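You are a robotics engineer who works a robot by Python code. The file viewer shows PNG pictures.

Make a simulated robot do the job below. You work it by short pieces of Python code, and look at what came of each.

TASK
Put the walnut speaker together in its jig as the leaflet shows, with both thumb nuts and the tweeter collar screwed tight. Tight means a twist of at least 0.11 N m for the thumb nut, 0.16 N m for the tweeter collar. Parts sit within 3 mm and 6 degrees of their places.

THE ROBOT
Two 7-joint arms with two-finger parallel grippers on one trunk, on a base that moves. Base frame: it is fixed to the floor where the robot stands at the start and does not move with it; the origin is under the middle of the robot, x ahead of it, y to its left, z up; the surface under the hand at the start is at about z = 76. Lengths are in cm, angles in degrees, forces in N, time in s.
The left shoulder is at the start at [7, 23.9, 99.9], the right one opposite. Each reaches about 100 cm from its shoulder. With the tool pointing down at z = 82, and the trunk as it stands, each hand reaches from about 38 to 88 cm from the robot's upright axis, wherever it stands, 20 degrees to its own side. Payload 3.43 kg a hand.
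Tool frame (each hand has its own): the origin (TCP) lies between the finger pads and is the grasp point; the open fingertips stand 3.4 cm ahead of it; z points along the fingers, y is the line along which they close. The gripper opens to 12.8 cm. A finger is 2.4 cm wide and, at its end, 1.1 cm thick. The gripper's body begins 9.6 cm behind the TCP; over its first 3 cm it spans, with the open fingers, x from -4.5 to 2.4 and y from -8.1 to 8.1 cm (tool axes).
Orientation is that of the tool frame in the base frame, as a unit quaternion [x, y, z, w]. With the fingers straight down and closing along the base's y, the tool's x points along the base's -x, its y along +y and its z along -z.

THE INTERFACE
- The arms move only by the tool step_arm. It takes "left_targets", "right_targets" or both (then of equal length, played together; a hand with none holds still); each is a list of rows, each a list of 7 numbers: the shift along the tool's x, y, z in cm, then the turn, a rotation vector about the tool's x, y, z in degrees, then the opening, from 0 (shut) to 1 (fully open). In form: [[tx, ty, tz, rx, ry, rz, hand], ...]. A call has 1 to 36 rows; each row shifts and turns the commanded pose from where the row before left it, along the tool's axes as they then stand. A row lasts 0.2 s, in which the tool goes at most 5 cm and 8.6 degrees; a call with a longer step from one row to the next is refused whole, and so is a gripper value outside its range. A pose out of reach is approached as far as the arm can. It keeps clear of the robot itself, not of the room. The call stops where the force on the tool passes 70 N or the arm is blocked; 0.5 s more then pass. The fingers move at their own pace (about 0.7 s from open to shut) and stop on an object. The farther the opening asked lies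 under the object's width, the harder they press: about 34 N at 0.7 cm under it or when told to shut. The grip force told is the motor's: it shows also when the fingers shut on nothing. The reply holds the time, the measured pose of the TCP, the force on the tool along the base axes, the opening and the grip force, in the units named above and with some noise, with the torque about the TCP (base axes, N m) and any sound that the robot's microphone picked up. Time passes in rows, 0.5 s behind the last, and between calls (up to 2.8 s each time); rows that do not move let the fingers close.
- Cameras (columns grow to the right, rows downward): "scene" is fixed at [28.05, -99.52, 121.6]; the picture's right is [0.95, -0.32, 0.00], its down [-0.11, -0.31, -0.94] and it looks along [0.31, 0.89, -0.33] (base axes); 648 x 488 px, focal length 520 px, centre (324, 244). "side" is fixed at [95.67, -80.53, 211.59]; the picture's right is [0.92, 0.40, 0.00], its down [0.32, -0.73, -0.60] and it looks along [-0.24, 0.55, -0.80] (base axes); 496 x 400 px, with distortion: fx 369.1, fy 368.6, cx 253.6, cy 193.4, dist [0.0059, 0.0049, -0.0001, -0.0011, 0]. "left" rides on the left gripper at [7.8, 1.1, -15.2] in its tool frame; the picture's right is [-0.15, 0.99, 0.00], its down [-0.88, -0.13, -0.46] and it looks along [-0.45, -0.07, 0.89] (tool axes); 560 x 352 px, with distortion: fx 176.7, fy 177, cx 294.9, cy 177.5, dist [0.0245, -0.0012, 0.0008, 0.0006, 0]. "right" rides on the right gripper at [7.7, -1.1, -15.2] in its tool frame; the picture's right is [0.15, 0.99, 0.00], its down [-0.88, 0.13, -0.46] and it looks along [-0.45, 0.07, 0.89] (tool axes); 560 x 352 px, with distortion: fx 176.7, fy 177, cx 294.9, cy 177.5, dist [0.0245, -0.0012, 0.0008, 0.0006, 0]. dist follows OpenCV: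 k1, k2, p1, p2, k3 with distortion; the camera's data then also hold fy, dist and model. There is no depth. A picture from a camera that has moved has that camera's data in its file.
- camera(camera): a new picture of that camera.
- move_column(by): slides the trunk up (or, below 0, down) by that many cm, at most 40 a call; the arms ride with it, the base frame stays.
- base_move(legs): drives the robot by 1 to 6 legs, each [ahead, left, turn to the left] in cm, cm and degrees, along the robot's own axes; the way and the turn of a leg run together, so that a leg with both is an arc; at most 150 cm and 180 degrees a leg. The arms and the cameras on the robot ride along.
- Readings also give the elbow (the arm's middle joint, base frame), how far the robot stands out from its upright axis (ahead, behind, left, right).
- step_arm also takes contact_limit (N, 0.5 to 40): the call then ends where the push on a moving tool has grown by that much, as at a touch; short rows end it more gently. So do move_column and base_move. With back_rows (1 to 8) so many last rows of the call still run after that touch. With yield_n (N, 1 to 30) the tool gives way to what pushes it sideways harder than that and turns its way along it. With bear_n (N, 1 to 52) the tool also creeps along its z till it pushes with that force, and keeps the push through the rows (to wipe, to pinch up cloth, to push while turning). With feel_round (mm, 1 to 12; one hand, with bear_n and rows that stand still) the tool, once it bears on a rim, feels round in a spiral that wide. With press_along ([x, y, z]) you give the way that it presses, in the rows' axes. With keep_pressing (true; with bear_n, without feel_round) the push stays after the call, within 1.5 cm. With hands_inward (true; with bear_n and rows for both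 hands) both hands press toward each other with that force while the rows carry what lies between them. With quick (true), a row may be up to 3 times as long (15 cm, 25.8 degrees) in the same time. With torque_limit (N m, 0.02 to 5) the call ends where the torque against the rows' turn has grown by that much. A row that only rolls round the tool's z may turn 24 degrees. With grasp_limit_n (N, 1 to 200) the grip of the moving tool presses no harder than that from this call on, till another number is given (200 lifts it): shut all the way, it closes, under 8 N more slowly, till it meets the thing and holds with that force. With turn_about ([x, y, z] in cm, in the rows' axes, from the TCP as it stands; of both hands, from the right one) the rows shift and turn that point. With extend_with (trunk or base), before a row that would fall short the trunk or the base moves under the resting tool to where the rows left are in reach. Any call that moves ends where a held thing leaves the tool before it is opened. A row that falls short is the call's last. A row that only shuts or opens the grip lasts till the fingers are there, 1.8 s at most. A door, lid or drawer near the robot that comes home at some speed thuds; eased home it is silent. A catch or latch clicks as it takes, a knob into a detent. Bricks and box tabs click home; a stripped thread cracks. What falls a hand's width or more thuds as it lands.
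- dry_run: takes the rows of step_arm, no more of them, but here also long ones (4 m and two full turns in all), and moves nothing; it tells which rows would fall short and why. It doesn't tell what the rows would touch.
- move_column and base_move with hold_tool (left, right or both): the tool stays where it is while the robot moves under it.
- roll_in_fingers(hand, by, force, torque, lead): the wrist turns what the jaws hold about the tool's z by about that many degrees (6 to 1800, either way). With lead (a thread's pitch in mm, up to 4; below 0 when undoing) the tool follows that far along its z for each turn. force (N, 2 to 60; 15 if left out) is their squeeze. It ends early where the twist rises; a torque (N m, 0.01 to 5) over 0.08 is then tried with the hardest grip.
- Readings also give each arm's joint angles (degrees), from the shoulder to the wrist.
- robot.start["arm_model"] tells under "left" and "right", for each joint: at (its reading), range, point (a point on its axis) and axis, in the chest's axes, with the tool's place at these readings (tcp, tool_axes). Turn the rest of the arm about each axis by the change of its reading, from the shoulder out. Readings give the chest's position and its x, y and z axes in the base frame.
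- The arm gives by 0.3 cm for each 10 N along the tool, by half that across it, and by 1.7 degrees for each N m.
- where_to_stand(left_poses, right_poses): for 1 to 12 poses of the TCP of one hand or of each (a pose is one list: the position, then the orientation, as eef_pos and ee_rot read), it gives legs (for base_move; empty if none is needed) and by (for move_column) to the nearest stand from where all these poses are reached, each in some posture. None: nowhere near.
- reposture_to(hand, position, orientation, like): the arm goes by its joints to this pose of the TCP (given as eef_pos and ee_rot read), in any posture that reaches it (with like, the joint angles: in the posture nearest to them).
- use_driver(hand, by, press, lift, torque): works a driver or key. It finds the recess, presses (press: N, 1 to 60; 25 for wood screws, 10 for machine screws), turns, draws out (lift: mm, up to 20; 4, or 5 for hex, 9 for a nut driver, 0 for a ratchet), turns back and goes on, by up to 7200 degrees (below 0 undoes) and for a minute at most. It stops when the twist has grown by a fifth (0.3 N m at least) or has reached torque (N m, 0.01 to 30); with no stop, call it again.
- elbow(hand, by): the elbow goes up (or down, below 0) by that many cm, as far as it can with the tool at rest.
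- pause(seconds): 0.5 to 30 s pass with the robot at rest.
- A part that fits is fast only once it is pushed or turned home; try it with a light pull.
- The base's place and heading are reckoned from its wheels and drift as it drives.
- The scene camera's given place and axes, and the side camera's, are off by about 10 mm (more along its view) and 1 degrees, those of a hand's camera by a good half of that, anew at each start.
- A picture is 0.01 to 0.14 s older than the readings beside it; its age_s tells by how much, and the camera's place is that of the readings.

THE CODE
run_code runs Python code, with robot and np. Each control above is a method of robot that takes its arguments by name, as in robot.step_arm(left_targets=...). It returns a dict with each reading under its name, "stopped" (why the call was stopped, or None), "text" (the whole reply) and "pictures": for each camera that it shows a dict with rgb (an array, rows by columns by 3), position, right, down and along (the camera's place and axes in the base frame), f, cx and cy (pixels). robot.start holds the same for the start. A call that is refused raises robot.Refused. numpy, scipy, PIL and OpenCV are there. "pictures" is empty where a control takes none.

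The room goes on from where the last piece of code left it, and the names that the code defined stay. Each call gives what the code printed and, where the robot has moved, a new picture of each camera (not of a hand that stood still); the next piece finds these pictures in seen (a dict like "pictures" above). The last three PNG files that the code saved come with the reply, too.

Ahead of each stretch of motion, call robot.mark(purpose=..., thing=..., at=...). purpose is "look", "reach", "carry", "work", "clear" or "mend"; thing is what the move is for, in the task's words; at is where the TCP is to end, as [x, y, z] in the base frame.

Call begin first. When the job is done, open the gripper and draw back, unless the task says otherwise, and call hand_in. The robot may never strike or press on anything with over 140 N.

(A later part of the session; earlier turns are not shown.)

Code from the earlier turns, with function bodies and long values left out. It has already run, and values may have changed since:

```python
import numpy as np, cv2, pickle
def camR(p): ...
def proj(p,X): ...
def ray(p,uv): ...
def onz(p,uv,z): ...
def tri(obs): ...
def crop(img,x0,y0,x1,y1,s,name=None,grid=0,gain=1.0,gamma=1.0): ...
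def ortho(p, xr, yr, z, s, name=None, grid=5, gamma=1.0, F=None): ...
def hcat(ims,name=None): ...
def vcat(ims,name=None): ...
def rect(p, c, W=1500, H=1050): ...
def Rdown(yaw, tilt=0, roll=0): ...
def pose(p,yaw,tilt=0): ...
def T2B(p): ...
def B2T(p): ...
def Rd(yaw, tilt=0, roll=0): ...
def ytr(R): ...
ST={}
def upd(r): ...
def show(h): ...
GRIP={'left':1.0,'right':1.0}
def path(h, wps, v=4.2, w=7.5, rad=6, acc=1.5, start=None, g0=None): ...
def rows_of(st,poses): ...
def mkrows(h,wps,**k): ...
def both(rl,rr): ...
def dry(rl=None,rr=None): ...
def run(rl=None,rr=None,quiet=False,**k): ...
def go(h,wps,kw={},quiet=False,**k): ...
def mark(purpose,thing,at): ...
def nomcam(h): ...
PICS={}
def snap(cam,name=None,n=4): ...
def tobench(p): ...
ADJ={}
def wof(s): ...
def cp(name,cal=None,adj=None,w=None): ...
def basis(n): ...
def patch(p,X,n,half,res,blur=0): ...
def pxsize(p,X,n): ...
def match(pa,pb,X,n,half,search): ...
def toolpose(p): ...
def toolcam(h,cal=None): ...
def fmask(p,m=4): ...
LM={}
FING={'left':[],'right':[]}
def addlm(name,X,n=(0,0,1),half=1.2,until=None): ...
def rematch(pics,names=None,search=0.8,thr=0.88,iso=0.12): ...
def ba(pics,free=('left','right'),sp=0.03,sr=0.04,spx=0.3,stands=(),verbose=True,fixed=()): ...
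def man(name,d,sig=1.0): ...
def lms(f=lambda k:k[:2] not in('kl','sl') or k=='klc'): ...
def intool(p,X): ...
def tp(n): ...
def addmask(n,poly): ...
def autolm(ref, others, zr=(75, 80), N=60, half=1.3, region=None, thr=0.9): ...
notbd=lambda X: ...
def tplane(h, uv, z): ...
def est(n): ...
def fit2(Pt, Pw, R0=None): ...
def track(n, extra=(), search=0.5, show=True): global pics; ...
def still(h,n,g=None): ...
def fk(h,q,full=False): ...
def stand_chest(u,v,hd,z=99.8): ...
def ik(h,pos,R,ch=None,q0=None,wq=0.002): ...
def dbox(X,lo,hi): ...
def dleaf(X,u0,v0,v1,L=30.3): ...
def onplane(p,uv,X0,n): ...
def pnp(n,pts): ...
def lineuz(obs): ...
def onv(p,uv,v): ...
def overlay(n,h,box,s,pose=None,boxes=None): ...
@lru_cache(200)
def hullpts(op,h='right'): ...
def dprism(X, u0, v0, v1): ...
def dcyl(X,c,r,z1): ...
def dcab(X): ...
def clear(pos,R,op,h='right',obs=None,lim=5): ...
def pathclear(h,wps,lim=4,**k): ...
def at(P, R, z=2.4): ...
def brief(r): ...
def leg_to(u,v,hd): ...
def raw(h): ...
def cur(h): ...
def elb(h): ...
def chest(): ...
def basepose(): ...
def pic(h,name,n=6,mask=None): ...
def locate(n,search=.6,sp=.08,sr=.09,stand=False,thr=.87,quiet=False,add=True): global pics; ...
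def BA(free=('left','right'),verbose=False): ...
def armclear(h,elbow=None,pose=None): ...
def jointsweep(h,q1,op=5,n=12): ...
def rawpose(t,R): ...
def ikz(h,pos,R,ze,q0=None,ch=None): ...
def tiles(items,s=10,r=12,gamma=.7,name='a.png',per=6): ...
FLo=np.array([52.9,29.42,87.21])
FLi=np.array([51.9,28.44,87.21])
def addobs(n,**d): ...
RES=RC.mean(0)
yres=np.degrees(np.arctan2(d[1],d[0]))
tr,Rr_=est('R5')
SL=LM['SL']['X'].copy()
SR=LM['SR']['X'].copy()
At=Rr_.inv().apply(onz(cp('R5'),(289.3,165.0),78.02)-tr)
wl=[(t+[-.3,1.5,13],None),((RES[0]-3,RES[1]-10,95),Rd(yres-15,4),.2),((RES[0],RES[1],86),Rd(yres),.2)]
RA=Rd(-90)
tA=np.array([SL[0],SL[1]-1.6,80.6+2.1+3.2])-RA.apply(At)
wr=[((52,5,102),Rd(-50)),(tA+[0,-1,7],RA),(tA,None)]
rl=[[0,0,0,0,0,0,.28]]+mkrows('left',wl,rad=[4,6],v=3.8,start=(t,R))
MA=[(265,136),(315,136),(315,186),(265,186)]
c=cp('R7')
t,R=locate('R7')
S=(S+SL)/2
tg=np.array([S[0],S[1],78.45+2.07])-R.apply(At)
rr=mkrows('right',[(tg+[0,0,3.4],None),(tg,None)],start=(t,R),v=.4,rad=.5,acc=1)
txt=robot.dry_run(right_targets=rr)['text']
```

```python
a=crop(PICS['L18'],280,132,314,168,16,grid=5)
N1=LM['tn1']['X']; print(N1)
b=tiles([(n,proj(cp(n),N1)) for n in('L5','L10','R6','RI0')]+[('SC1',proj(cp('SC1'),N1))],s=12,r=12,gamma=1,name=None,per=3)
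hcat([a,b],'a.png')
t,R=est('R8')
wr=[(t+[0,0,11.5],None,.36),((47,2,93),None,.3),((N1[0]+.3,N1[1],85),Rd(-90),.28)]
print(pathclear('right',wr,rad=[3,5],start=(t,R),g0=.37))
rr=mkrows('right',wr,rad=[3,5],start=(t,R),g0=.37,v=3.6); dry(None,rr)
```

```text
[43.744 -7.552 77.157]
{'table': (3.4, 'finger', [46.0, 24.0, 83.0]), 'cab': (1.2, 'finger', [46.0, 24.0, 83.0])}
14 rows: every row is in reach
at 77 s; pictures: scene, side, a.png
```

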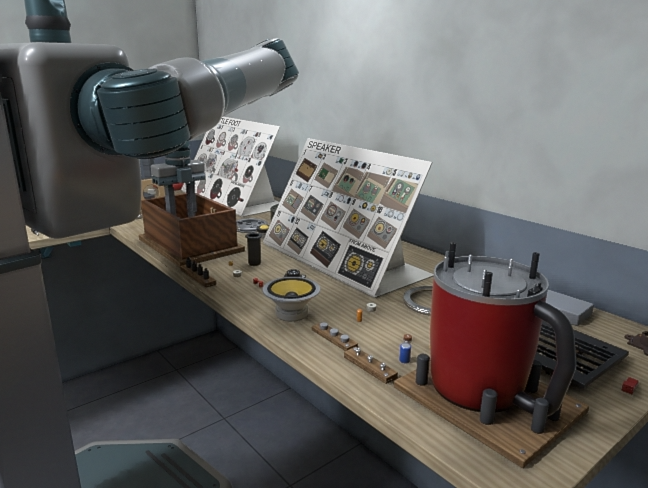

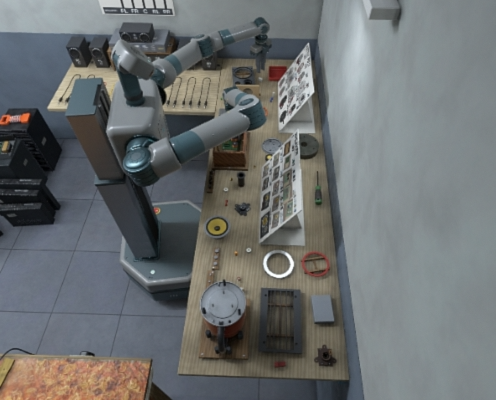

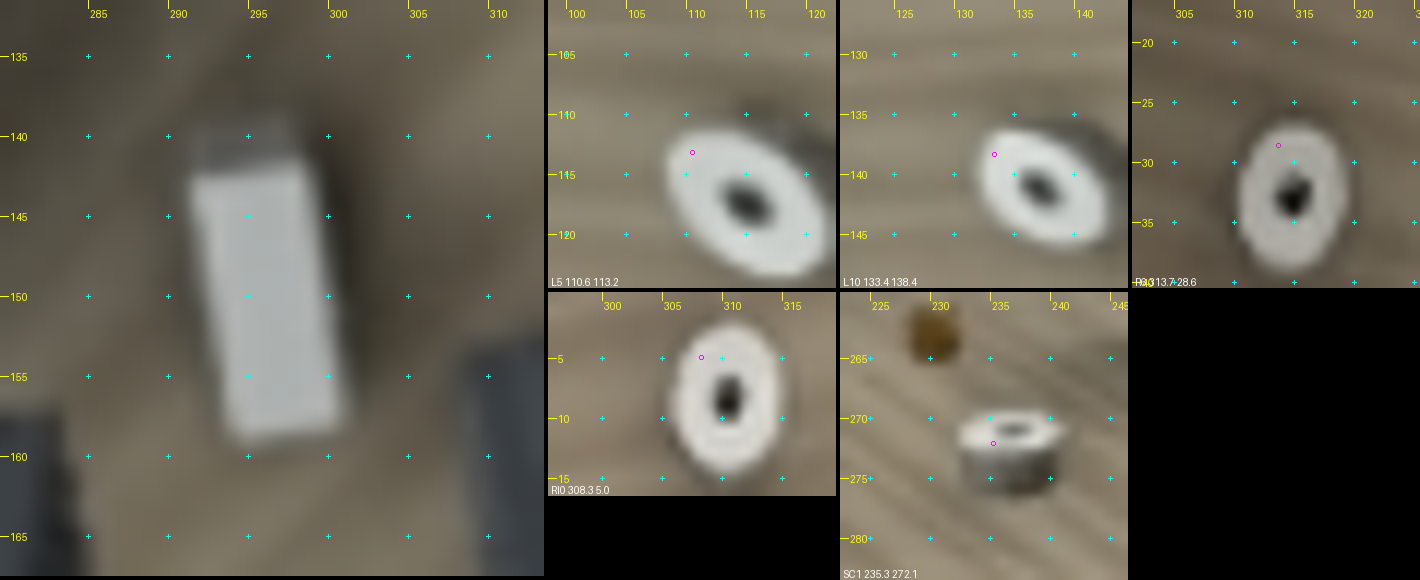

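```python
N1,e=tri([(cp('L5'),(115.1,117.4)),(cp('L10'),(137.1,141.3)),(cp('R6'),(315,33)),(cp('RI0'),(310.5,8.4))]); print(N1,e)
RC=onz(cp('L18'),np.array([(291.3,142.5),(298.8,141.6),(301.2,158.1),(293.9,159.0)]),78.16); RES=RC.mean(0); d=RC[2]+RC[3]-RC[0]-RC[1]; yres=np.degrees(np.arctan2(d[1],d[0])); print(RES,yres,np.linalg.norm(RC-np.roll(RC,1,0),axis=1))
wr=[(t+[0,0,11.5],None,.36),((47,2,93),None,.3),((N1[0],N1[1],84.5),Rd(-90),.28)]
rr=[[0,0,0,0,0,0,.375]]+mkrows('right',wr,rad=[3,5],start=(t,R),g0=.375,v=3.6)
tgl=np.array([RES[0],RES[1],80.3])
rl=mkrows('left',[(tgl,Rd(yres),.17)],start=est('L18'),v=.7)
mark('clear','large coil',t+[0,0,11.5]); run(None,rr[:5],quiet=True)
mark('reach','thumb nut',(N1[0],N1[1],84.5)); run(rl,rr[5:])
mark('reach','resistor',tgl); run([[0,0,0,0,0,0,0]],None,grasp_limit_n=30)
pic('left','L19',mask=[(285,140),(308,140),(308,185),(285,185)]); pic('right','R9'); locate('L19'); locate('R9')
hcat([crop(PICS['L19'],270,135,325,190,13,grid=5),crop(PICS['R9'],262,125,317,180,13,grid=5)],'a.png')
```

```text
[44.379 -7.165 77.157] [array([-0.,  0.]), array([ 0., -0.]), array([-0.1, -0.1]), array([0.1, 0.1])]
[58.981 75.83  78.16 ] -40.87048875497616 [2.41  1.022 2.402 1.042]
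>> None ["left joints allow a turn about the tool's z of: [100.0, -240.0]", "right joints allow a turn about the tool's z of: [130.0, -220.0]"]
left p [59.12 75.84 80.31] ytr [-40.93  -0.28   0.3 ] open 2.28 gf 0.0 F [ 0.8 -1.1 -0.6] T [-0.01  0.02 -0.02] q [63.3, 58.8, -53.9, 46.1, 71.1, -89.3, -65.9] elb [ 29.  58. 105.]
right p [44.37 -7.3  84.81] ytr [-90.06   0.19   0.13] open 3.64 gf 0.1 F [ 0.  -0.4 -0.7] T [ 0.01 -0.    0.05] q [105.7, 18.6, -120.2, 141.6, -100.8, 63.1, 39.8] elb [ 60. -33. 124.]
>> None ["left joints allow a turn about the tool's z of: [100.0, -240.0]"]
left p [59.06 75.98 80.33] ytr [-40.46  -0.23  -0.04] open 0.91 gf 29.9 F [-0.1  0.6  1. ] T [-0.02  0.03  0.01] q [63.6, 58.5, -53.8, 45.3, 71.0, -89.5, -66.0] elb [ 30.  58. 105.]
L19 8 pts, med px 0.65 adj [-0.07   0.003  0.037  0.011  0.008 -0.096] tool [58.986 75.877 80.252] [-40.545  -0.112  -0.042] 
R9 19 pts, med px 0.34 adj [-0.02   0.132 -0.149  0.12   0.066  0.01 ] tool [44.348 -7.189 84.736] [-90.019   0.092   0.115]
at 83 s; pictures: scene, right, left, side, a.png
```

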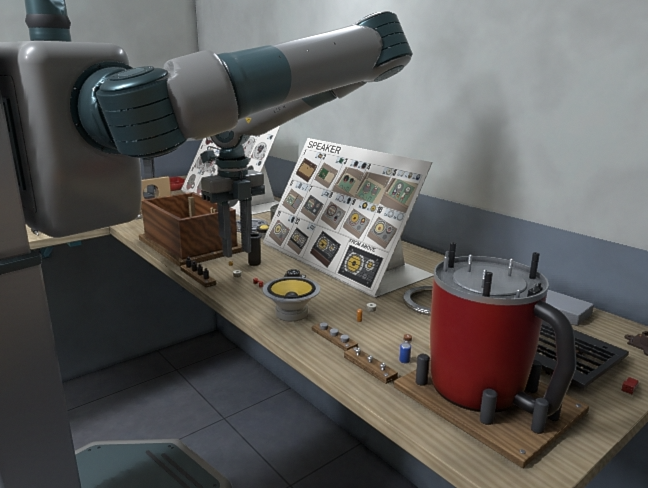

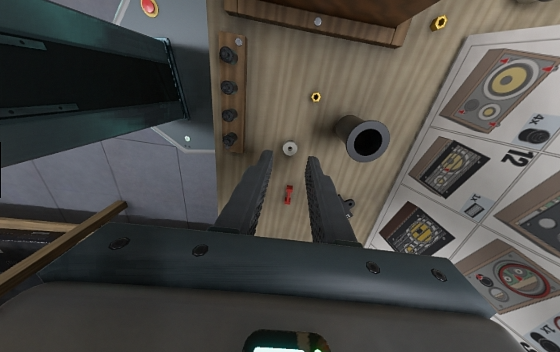

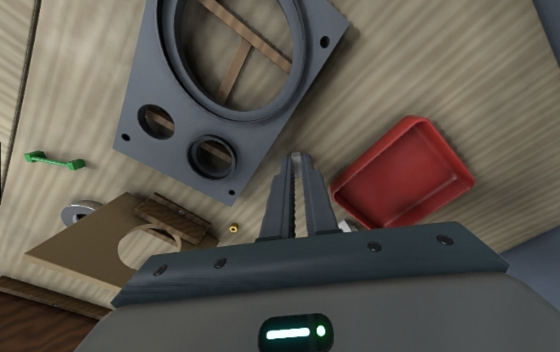

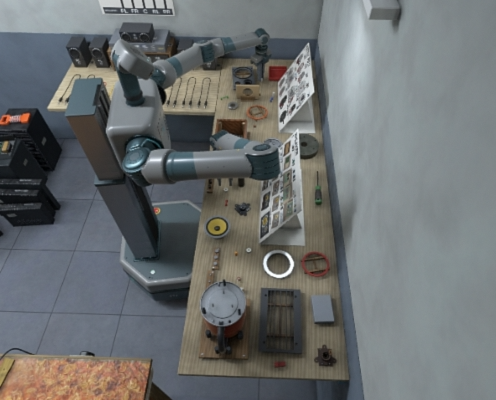

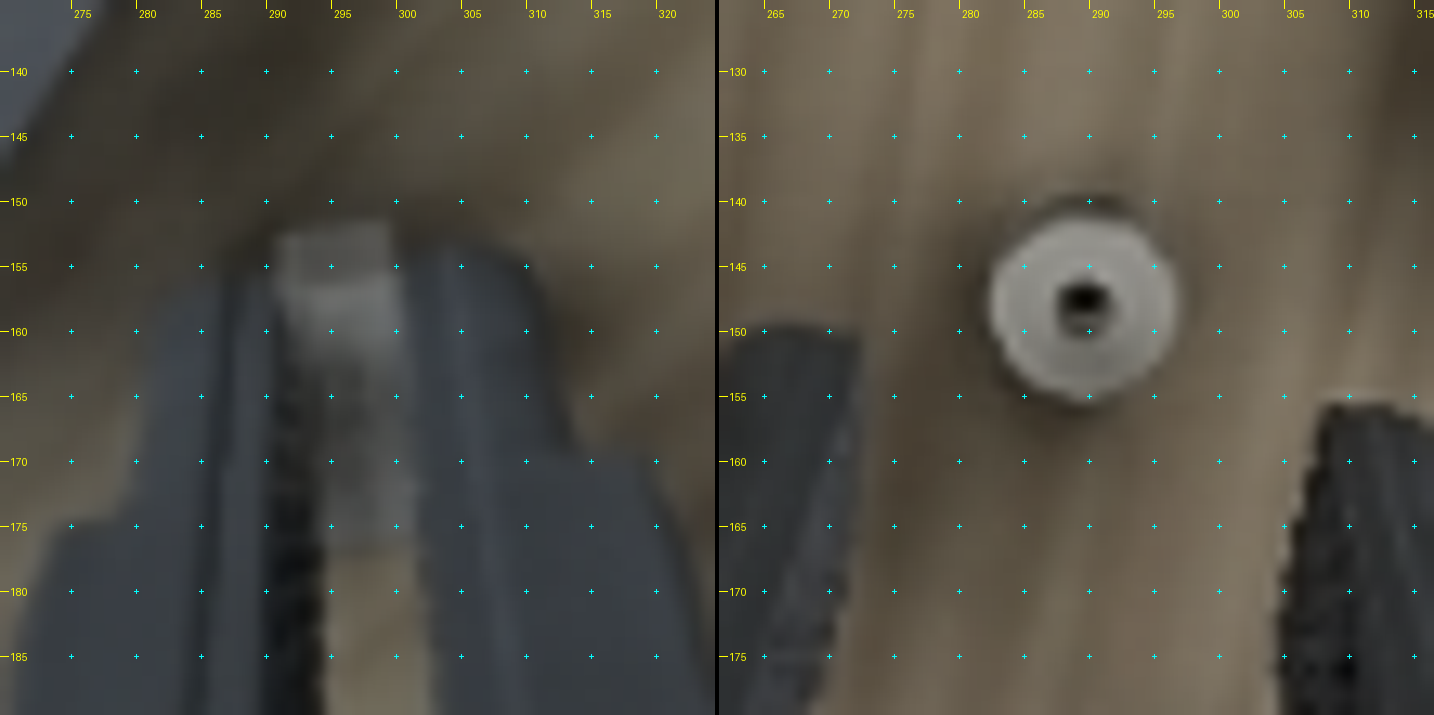

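```python
FING['right']+=[(-1,1,3.64,(272.6,150.0)),(1,1,3.64,(307.8,155.6))]
man('nut1',{'L5':(115.1,117.4),'L10':(137.1,141.3),'R6':(315,33),'RI0':(310.5,8.4),'R9':(289.5,148.3)})
BA(); print(ADJ['R9'],ADJ['R7'],ADJ['R8'],ADJ['L18'],ADJ['L19'])
N=onz(cp('R9'),(289.5,148.3),77.15); print(N,LM['nut1']['X'])
tg=np.array([N[0],N[1],79.62])
mark('reach','thumb nut',tg)
rr=mkrows('right',[(tg+[0,0,1.5],Rd(-90),.25),(tg,None,.24)],start=est('R9'),v=1.2,rad=1)
run(None,rr+[[0,0,0,0,0,0,.05]],grasp_limit_n=30)
MN=[(276,150),(303,150),(303,180),(276,180)]
pic('right','R10',8,mask=MN); locate('R10')
hcat([crop(PICS['R10'],265,140,315,190,14,grid=5,gamma=.7),crop(PICS['R9'],380,30,560,300,4)],'a.png')
```

```text
{'left': array([-0.312,  0.261, -0.23 , -0.172,  0.225,  0.159]), 'right': array([ 0.48 ,  0.48 ,  0.436,  0.042,  0.434, -0.166])} {1: array([-0.196, -0.071, -0.003]), 2: array([ 0.058,  0.362, -0.114])}
[-0.02   0.072 -0.125  0.05   0.051  0.034] [ 0.041  0.088  0.012  0.01  -0.02  -0.013] [-0.028  0.028 -0.041  0.037  0.002 -0.025] [-0.057  0.02  -0.002 -0.066  0.008 -0.066] [-0.087 -0.03   0.06  -0.     0.028 -0.053]
[44.308 -7.17  77.15 ] [44.343 -7.155 77.21 ]
>> None ["right joints allow a turn about the tool's z of: [140.0, -230.0]"]
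right p [44.27 -7.15 79.54] ytr [-90.05   0.19   0.13] open 1.71 gf 29.2 F [-1.4  0.2  0.1] T [ 0.02 -0.04  0.  ] q [99.2, 17.5, -124.2, 139.3, -109.3, 63.4, 42.0] elb [ 61. -32. 119.]
R10 8 pts, med px 0.75 adj [-0.022  0.019 -0.059  0.045  0.033 -0.027] tool [44.367 -7.182 79.435] [-90.056   0.22    0.181]
at 85 s; pictures: scene, right, side, a.png
```

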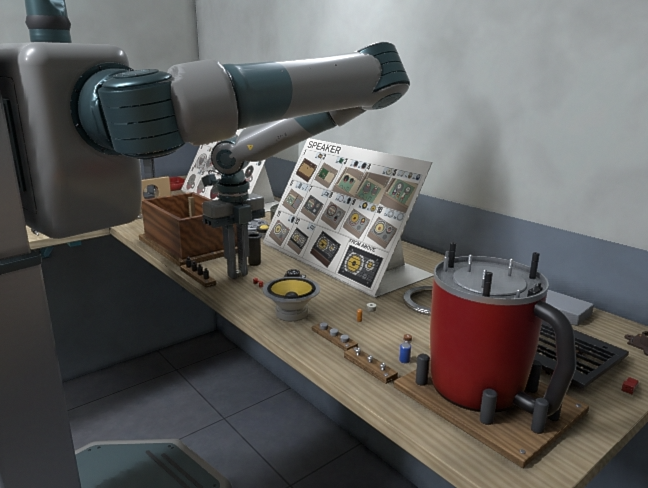

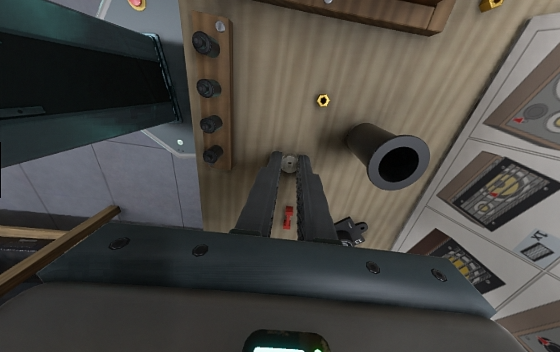

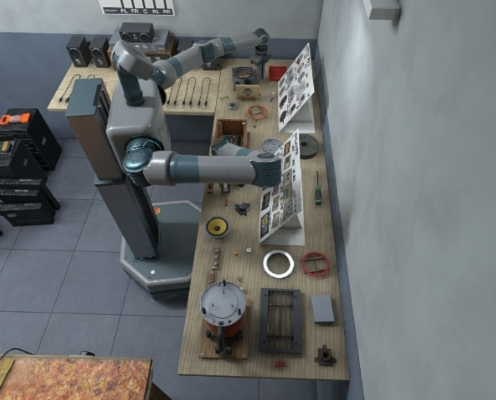

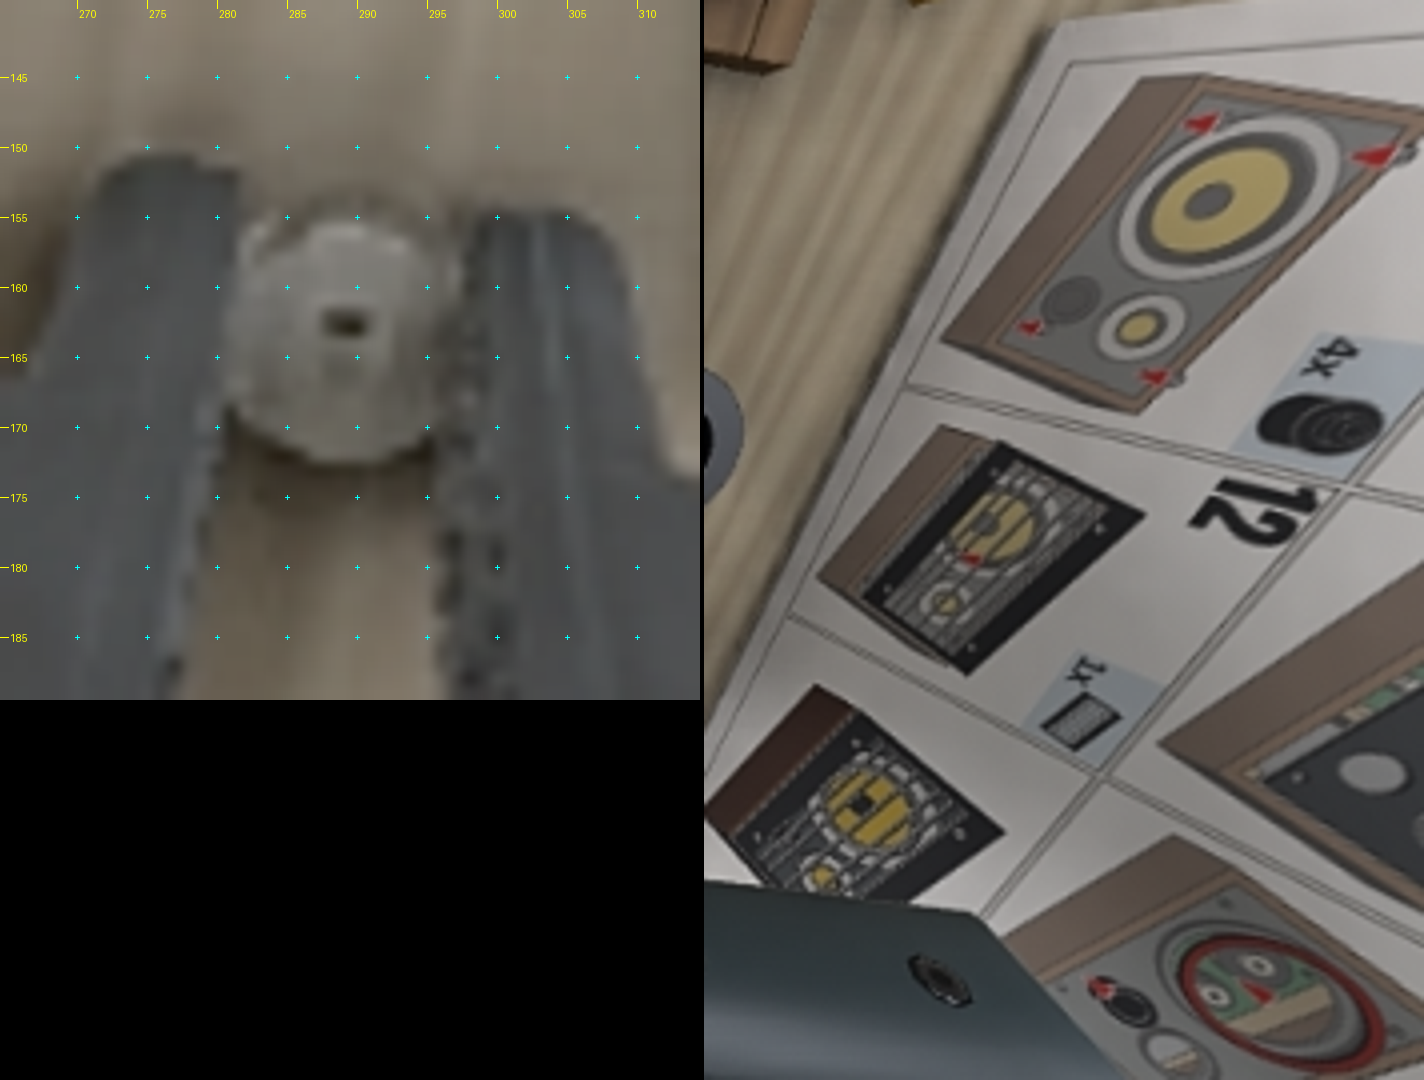

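```python
t,R=est('R10'); Nt=R.inv().apply(onz(cp('R10'),(289.1,164.1),77.15)-t); print('nut top in tool',Nt)
RN=Rd(-90); tg=np.array([SR[0],SR[1]-.7,80.58+1.2+2.2])-RN.apply(Nt)
wr=[(t+[0.5,0,14.5],None),(tg+[0,-.5,8],RN),(tg,None)]
print(pathclear('right',wr,rad=[5,4],start=(t,R),g0=.14))
rr=mkrows('right',wr,rad=[5,4],start=(t,R),v=3.6,acc=2)
txt=robot.dry_run(right_targets=rr)['text']; print(txt)
if 'every row' in txt:
    mark('carry','thumb nut',tg); run(None,rr)
    pic('right','R11',8,mask=MN); locate('R11'); c=cp('R11')
    a=crop(PICS['R11'],235,80,345,190,9,grid=10,gamma=.7)
    b=tiles([('R11',proj(c,LM[k]['X'])) for k in('boxNL','boxNLi','boxFLi','SR','SL','ringB')],s=11,name=None,per=2)
    hcat([a,b],'a.png')
```

```text
nut top in tool [0.039 0.002 2.285]
{'table': (0.7, 'finger', [44.0, -7.0, 80.0]), 'cab': (2.0, 'finger', [47.0, 19.0, 88.0])}
every row is in reach
>> None ["right joints allow a turn about the tool's z of: [150.0, -200.0]"]
right p [47.27 19.06 86.39] ytr [-90.05  -0.09  -0.06] open 1.71 gf 28.6 F [-0.7 -0.6  0.6] T [0.   0.03 0.  ] q [105.6, -11.2, -111.2, 101.7, -78.8, 63.6, 25.6] elb [ 57. -10. 125.]
R11 4 pts, med px 0.33 adj [ 0.03   0.061  0.015  0.063 -0.006  0.009] tool [47.155 19.078 86.503] [-90.02   -0.071  -0.092]
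at 89 s; pictures: scene, right, side, a.png
```

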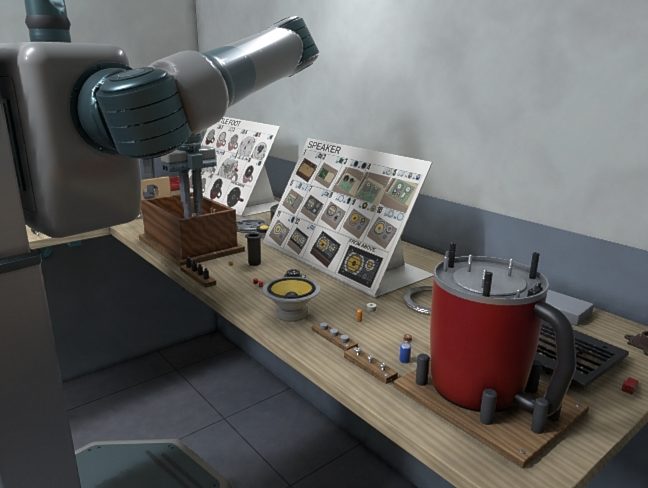

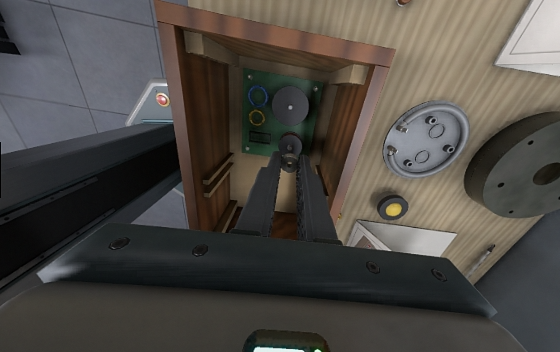

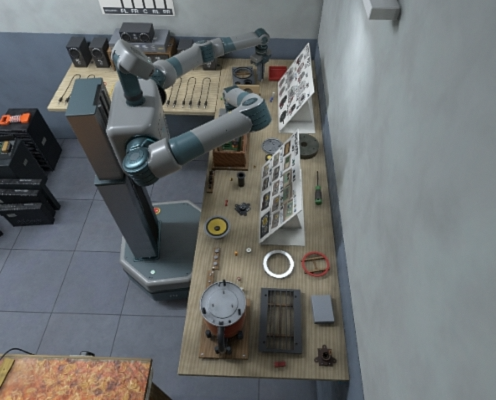

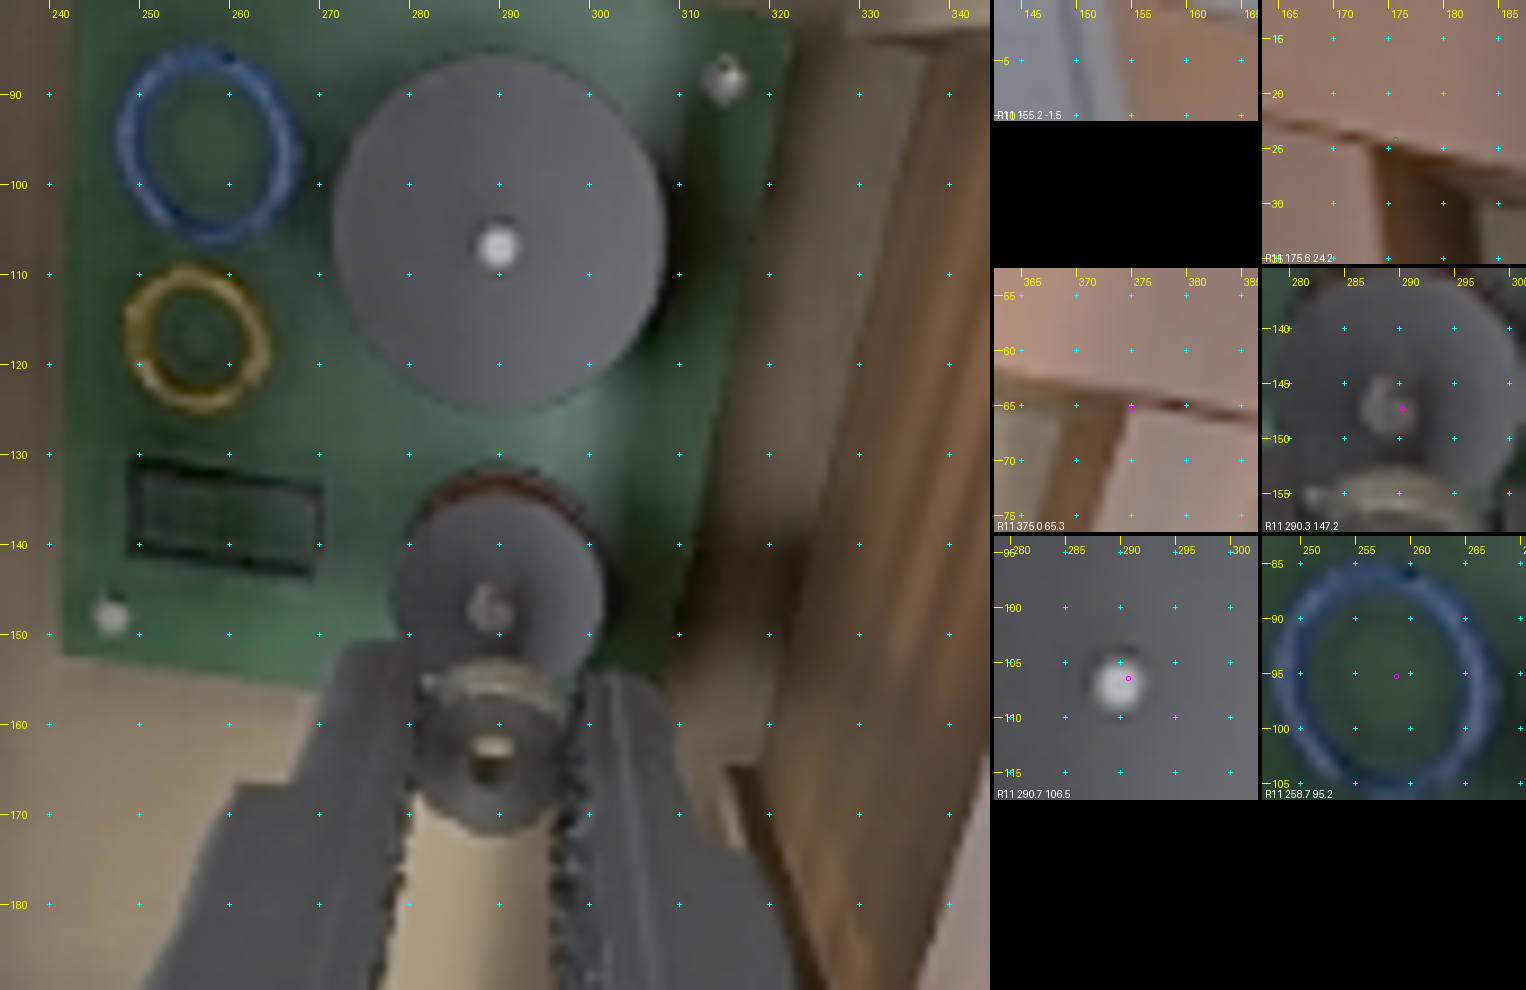

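```python
addobs('R11',boxNLi=(173.5,24.7),boxFLi=(374.7,64.3),SR=(289.3,147.6),SL=(289.9,106.9),ringB=(257.7,95.8),ringY=(256.3,117.2),pNR=(247,148.1))
t,R=locate('R11'); S=onz(cp('R11'),(289.3,147.6),80.57); print(S,SR,'coil B top',onz(cp('R11'),(289.8,145.5),80.1))
tg=np.array([S[0],S[1],80.57+1.2])-R.apply(Nt)
mark('carry','thumb nut',tg)
go('right',[(tg+[0,0,.7],Rd(-90)),(tg-[0,0,.7],None)],start=(t,R),v=.3,rad=.3,acc=1,kw=dict(contact_limit=3))
pic('right','R12',8,mask=MN); t,R=locate('R12'); print('nut top',t+R.apply(Nt))
crop(PICS['R12'],255,110,325,190,12,'a.png',grid=5,gamma=.7)
```

```text
R11 11 pts, med px 0.32 adj [ 0.108  0.095 -0.057  0.051 -0.016 -0.062] tool [47.226 19.108 86.434] [-90.091  -0.059  -0.082] 
[47.068 19.819 80.57 ] [47.124 19.827 80.509] coil B top [47.101 19.947 80.1  ]
>> stopped in row 12 (right hand): the force on the tool changed by as much as was asked; the commanded pose now lies on the row's line, as far along as the tool got ["right joints allow a turn about the tool's z of: [150.0, -190.0]", 'heard: snap', "stopped in row 12 (right hand): the force on the tool changed by as much as was asked; the commanded pose now lies on the row's line, as far along as the tool got"]
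right p [46.89 19.91 83.69] ytr [-90.05  -0.09  -0.06] open 1.71 gf 28.8 F [ 0.8 -0.3  0.8] T [-0.04 -0.01 -0.02] q [103.1, -12.9, -113.1, 100.0, -81.0, 62.3, 26.3] elb [ 57.  -9. 122.]
R12 3 pts, med px 0.42 adj [-0.015  0.091  0.002  0.09   0.025  0.009] tool [46.889 19.853 83.843] [-90.056  -0.126  -0.1  ] 
nut top [46.887 19.897 81.558]
at 92 s; pictures: scene, right, side, a.png
```

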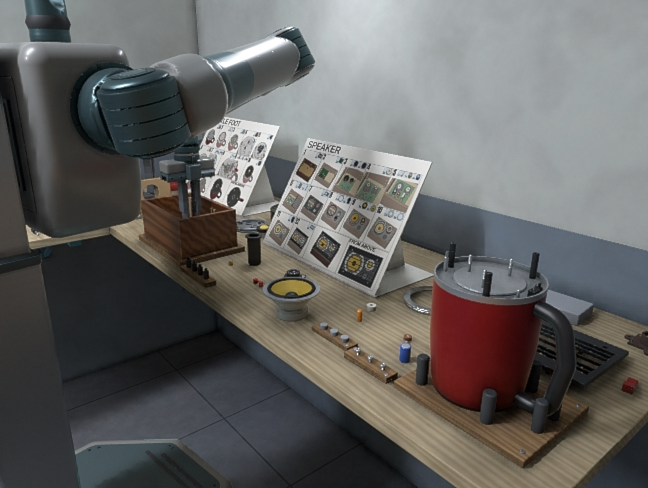

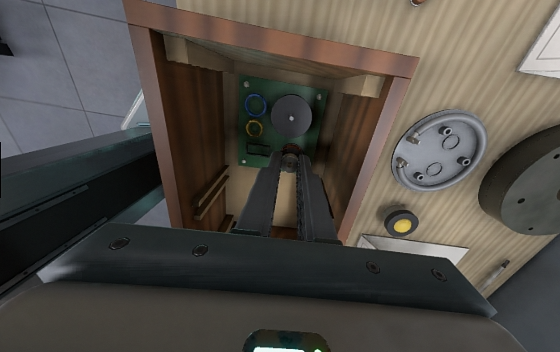

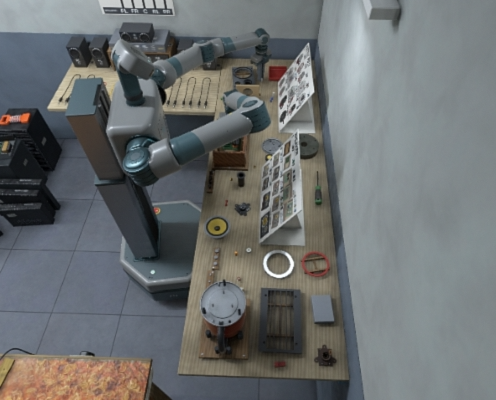

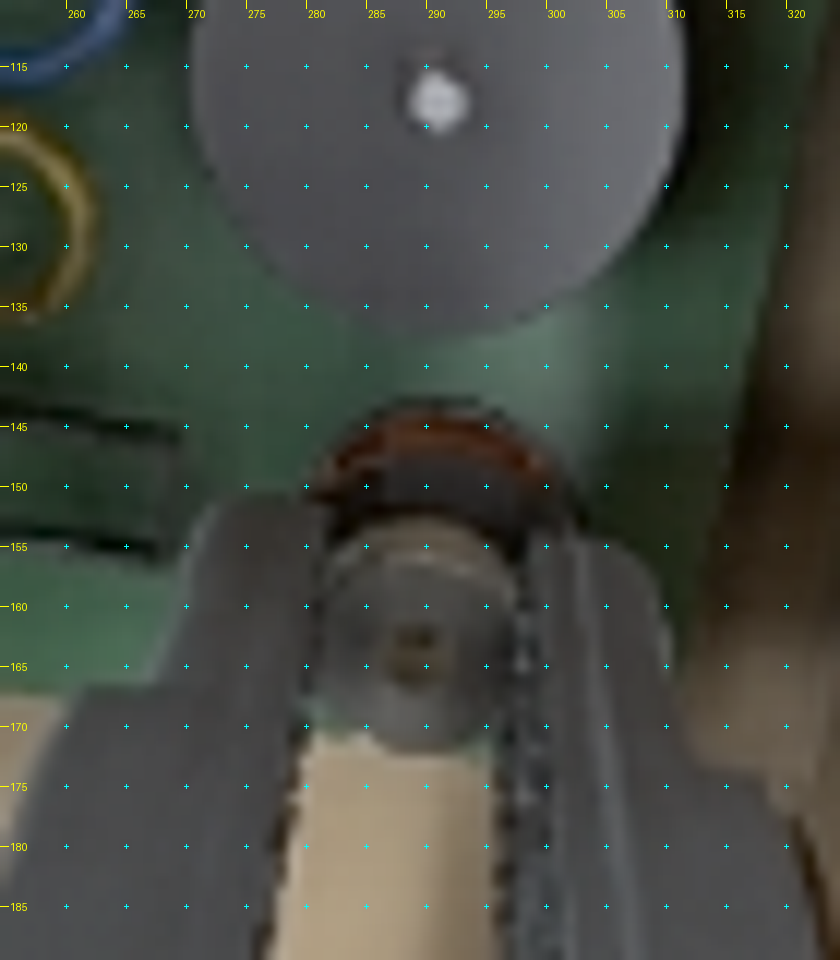

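```python
mark('work','thumb nut',t-[0,0,.3])
r=robot.roll_in_fingers(hand='right',by=1440,force=20,torque=0.16,lead=0.8); brief(r); print(r['text'].split('\n')[0])
GRIP['right']=ST['right_opening']/12.8
pic('right','R13',8,mask=MN); t,R=locate('R13')
crop(PICS['R13'],240,100,340,200,9,'a.png',grid=5,gamma=.7)
```

```text
>> the grip shut on nothing ['trunk travel left (down, up): [-62.6, 31.4]', 'robot x, y, heading: [9.62, -1.49, 30.1]', 'chest position: [9.8, -0.74, 114.59]', 'fingers rolled: 490.0', 'strokes: 4', 'stopped: the grip shut on nothing']
left p [59.05 76.03 80.35] ytr [-40.46  -0.23  -0.04] open 0.91 gf 29.7 F [0.1 0.3 0. ] T [-0.   -0.01  0.  ] q [63.6, 58.8, -53.8, 45.9, 71.0, -89.8, -65.6] elb [ 29.  58. 105.]
right p [47.04 20.04 84.56] ytr [-39.76  -0.23  -0.04] open 0.0 gf 16.5 F [-0.1  0.2 -1.2] T [ 0.01  0.03 -0.02] q [95.4, -10.0, -104.7, 99.8, -87.5, 73.4, -23.3] elb [ 58. -11. 118.]
clock: 128.5
R13 9 pts, med px 1.24 adj [-0.086  0.039 -0.138 -0.026  0.133  0.144] tool [47.086 19.846 84.552] [-39.594  -0.14   -0.061]
at 129 s; pictures: scene, right, side, a.png
```

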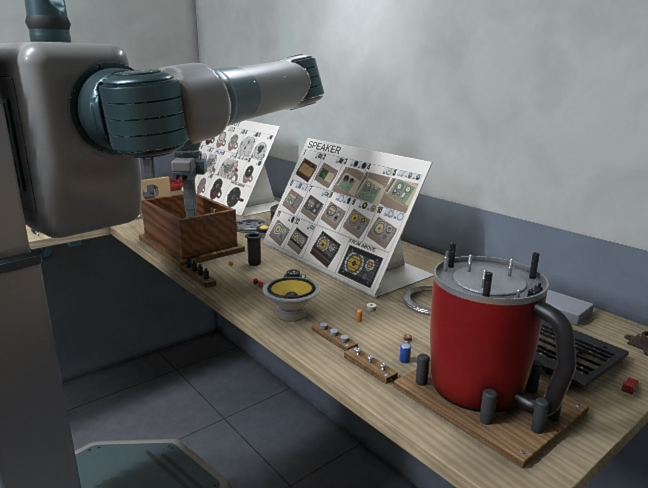

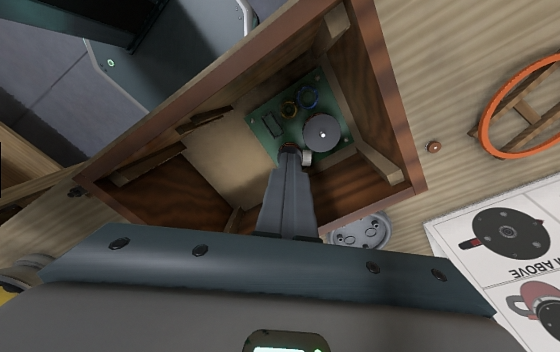

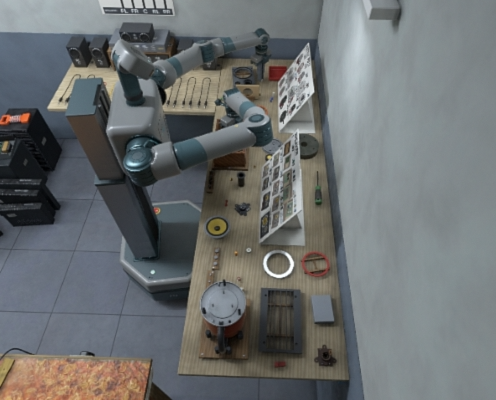

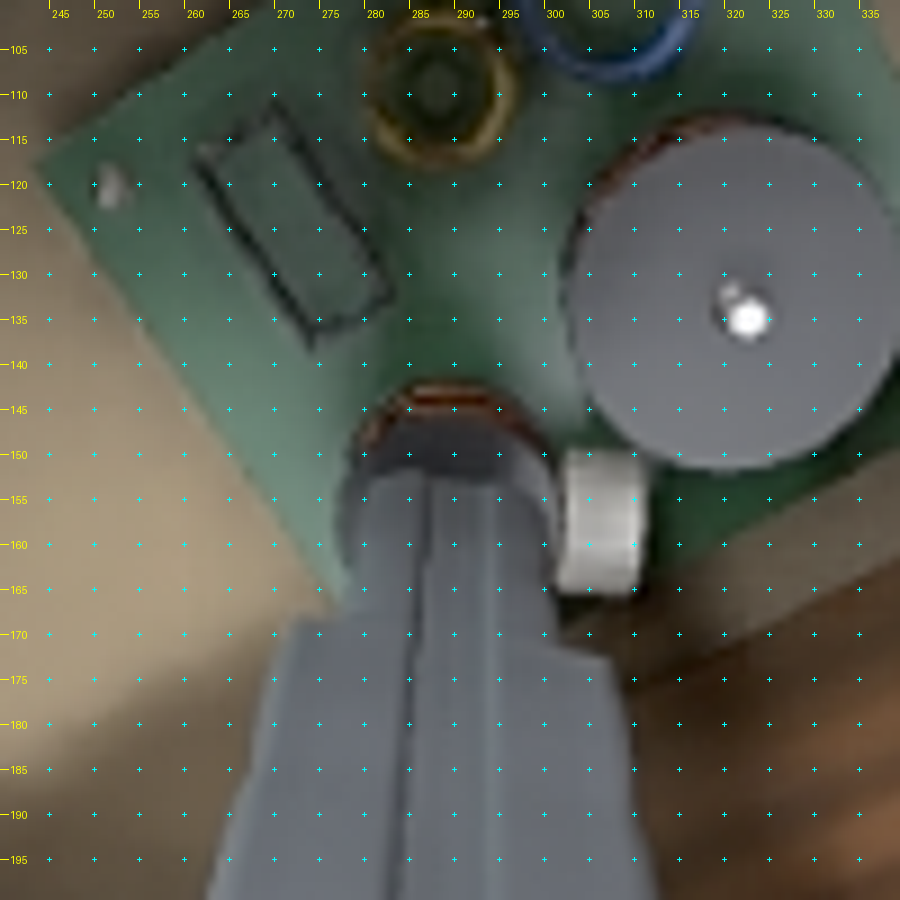

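```python
print(r['text'])
addobs('R13',SL=(322.6,134.9),ringY=(288.4,109.5),pNR=(251.7,120.7))
c=cp('R13')
a=crop(PICS['R13'],290,135,330,175,20,grid=5,gamma=.8)
b=tiles([('R13',proj(c,LM[k]['X'])) for k in('boxNL','boxNLi','boxFLi','boxFL','boxNRi','ringB')],s=11,name=None,per=2)
hcat([a,b],'a.png')
```

```text
clock: 128.5
left_eef_pos: [26.65, 92.17, 80.35]
left_ee_rot: [0.162, 0.987, 0.0, -0.002]
left_force: [0.0, 0.3, 0.0]
left_mean force: [-0.3, 0.06, 0.2]
left_torque: [0.0, -0.01, 0.0]
left_opening: 0.91
left_grasp_force: 29.7
left_joint angles: [63.6, 58.8, -53.8, 45.9, 71.0, -89.8, -65.6]
left_elbow: [5.82, 64.77, 105.46]
right_eef_pos: [36.3, 35.73, 84.56]
right_ee_rot: [0.156, 0.988, 0.0, -0.002]
right_force: [-0.2, 0.1, -1.2]
right_mean force: [0.25, -0.01, 0.06]
right_torque: [0.0, 0.03, -0.02]
right_opening: 0.0
right_grasp_force: 16.5
right_joint angles: [95.4, -10.0, -104.7, 99.8, -87.5, 73.4, -23.3]
right_elbow: [58.39, 11.35, 117.59]
trunk travel left (down, up): [-62.6, 31.4]
robot x, y, heading: [9.62, -1.49, 30.1]
stands out: [67.9, 29.9, 81.3, 30.6]
chest position: [9.8, -0.74, 114.59]
chest axes: [[0.8669, 0.4985, -0.004], [-0.4985, 0.8669, -0.003], [0.002, 0.0046, 1.0]]
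fingers rolled: 490.0
strokes: 4
stopped: the grip shut on nothing
Traceback (most recent call last):
  File "code60", line 6, in <module>
    b=tiles([('R13',proj(c,LM[k]['X'])) for k in('boxNL','boxNLi','boxFLi','boxFL','boxNRi','ringB')],s=11,name=None,per=2)
  File "code46", line 5, in tiles
    x,y=int(round(uv[0])),int(round(uv[1])); im=crop(PICS[n],x-r,y-r,x+r,y+r,s,grid=5 if r>8 else 2,gamma=gamma); d=ImageDraw.Draw(im)
                                                ~~~~^^^^^^^^^^^^^^^^^^^^^^^^^^^^^^^^^^^^^^^^^^^^^^^^^^^^^^^^^^^^
ValueError: height and width must be > 0
at 129 s; pictures: none, as the robot has not moved
```

```python
_tiles=tiles
def tiles(items,**k):
    it=[(n,uv) for n,uv in items if np.isfinite(uv).all() and 0<uv[0]<PICS[n]['rgb'].shape[1] and 0<uv[1]<PICS[n]['rgb'].shape[0]]
    return _tiles(it,**k)
b=tiles([('R13',proj(c,LM[k]['X'])) for k in('boxNL','boxNLi','boxFLi','boxFL','boxNRi','ringB')],s=11,name=None,per=2)
hcat([a,b],'a.png')
print(onz(c,np.array([(302,149.6),(310.6,149.8),(310,165.6),(301.3,165.3),(306,157.5)]),78.95))
```

```text
[[47.373 21.416 78.95 ]
 [47.933 22.298 78.95 ]
 [49.716 21.239 78.95 ]
 [49.113 20.316 78.95 ]
 [48.508 21.336 78.95 ]]
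at 129 s; pictures: a.png
```

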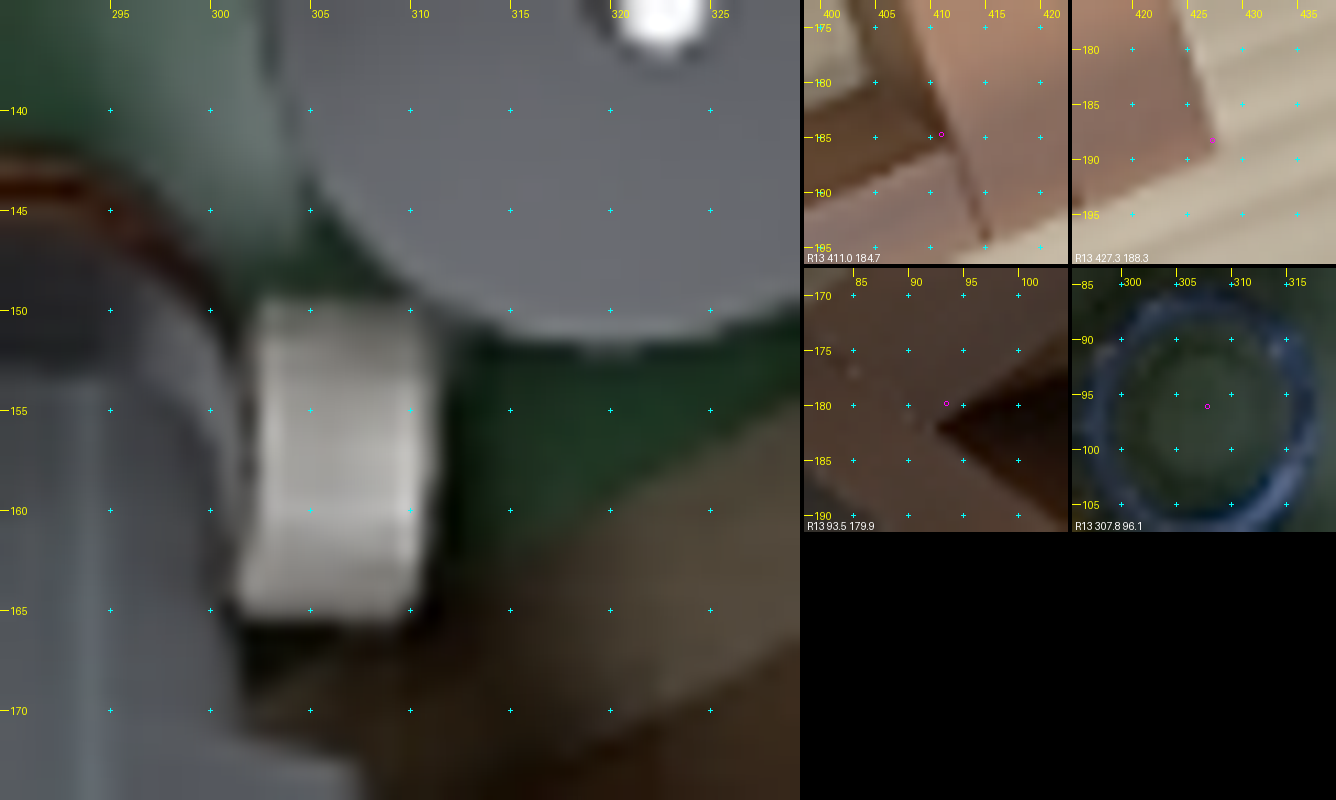

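```python
addobs('R13',boxFLi=(411.7,185.9),boxFL=(428,189.6),boxNRi=(92.3,182),ringB=(307.6,97.3))
t,R=locate('R13'); GRIP['right']=0
tg=np.array([47.6,20.2,87.3])
mark('mend','thumb nut',tg)
go('right',[(t+[0,0,2],None),(tg,Rd(-105))],start=(t,R),v=1.2,rad=.8)
pic('right','R14',8); t,R=locate('R14'); c=cp('R14')
a=crop(PICS['R14'],245,85,345,175,10,grid=5,gamma=.7)
b=tiles([('R14',proj(c,LM[k]['X'])) for k in('boxNLi','boxFLi','boxFL','SL','SR','ringB')],s=11,name=None,per=2)
hcat([a,b],'a.png')
```

```text
R13 17 pts, med px 0.39 adj [-0.159  0.068 -0.233  0.099  0.061  0.007] tool [47.023 19.892 84.456] [-39.731  -0.164   0.081] 
>> None ["right joints allow a turn about the tool's z of: [140.0, -210.0]"]
right p [47.54 20.24 87.41] ytr [-104.92    0.07   -0.25] open 0.0 gf 16.1 F [-0.5  0.7 -0.3] T [ 0.03 -0.01 -0.02] q [98.8, -10.0, -103.7, 98.9, -83.5, 73.5, 39.9] elb [ 58. -11. 120.]
R14 3 pts, med px 0.15 adj [ 0.027  0.017 -0.025  0.01   0.011  0.025] tool [47.689 20.313 87.339] [-104.882    0.146   -0.303]
at 131 s; pictures: scene, right, side, a.png
```

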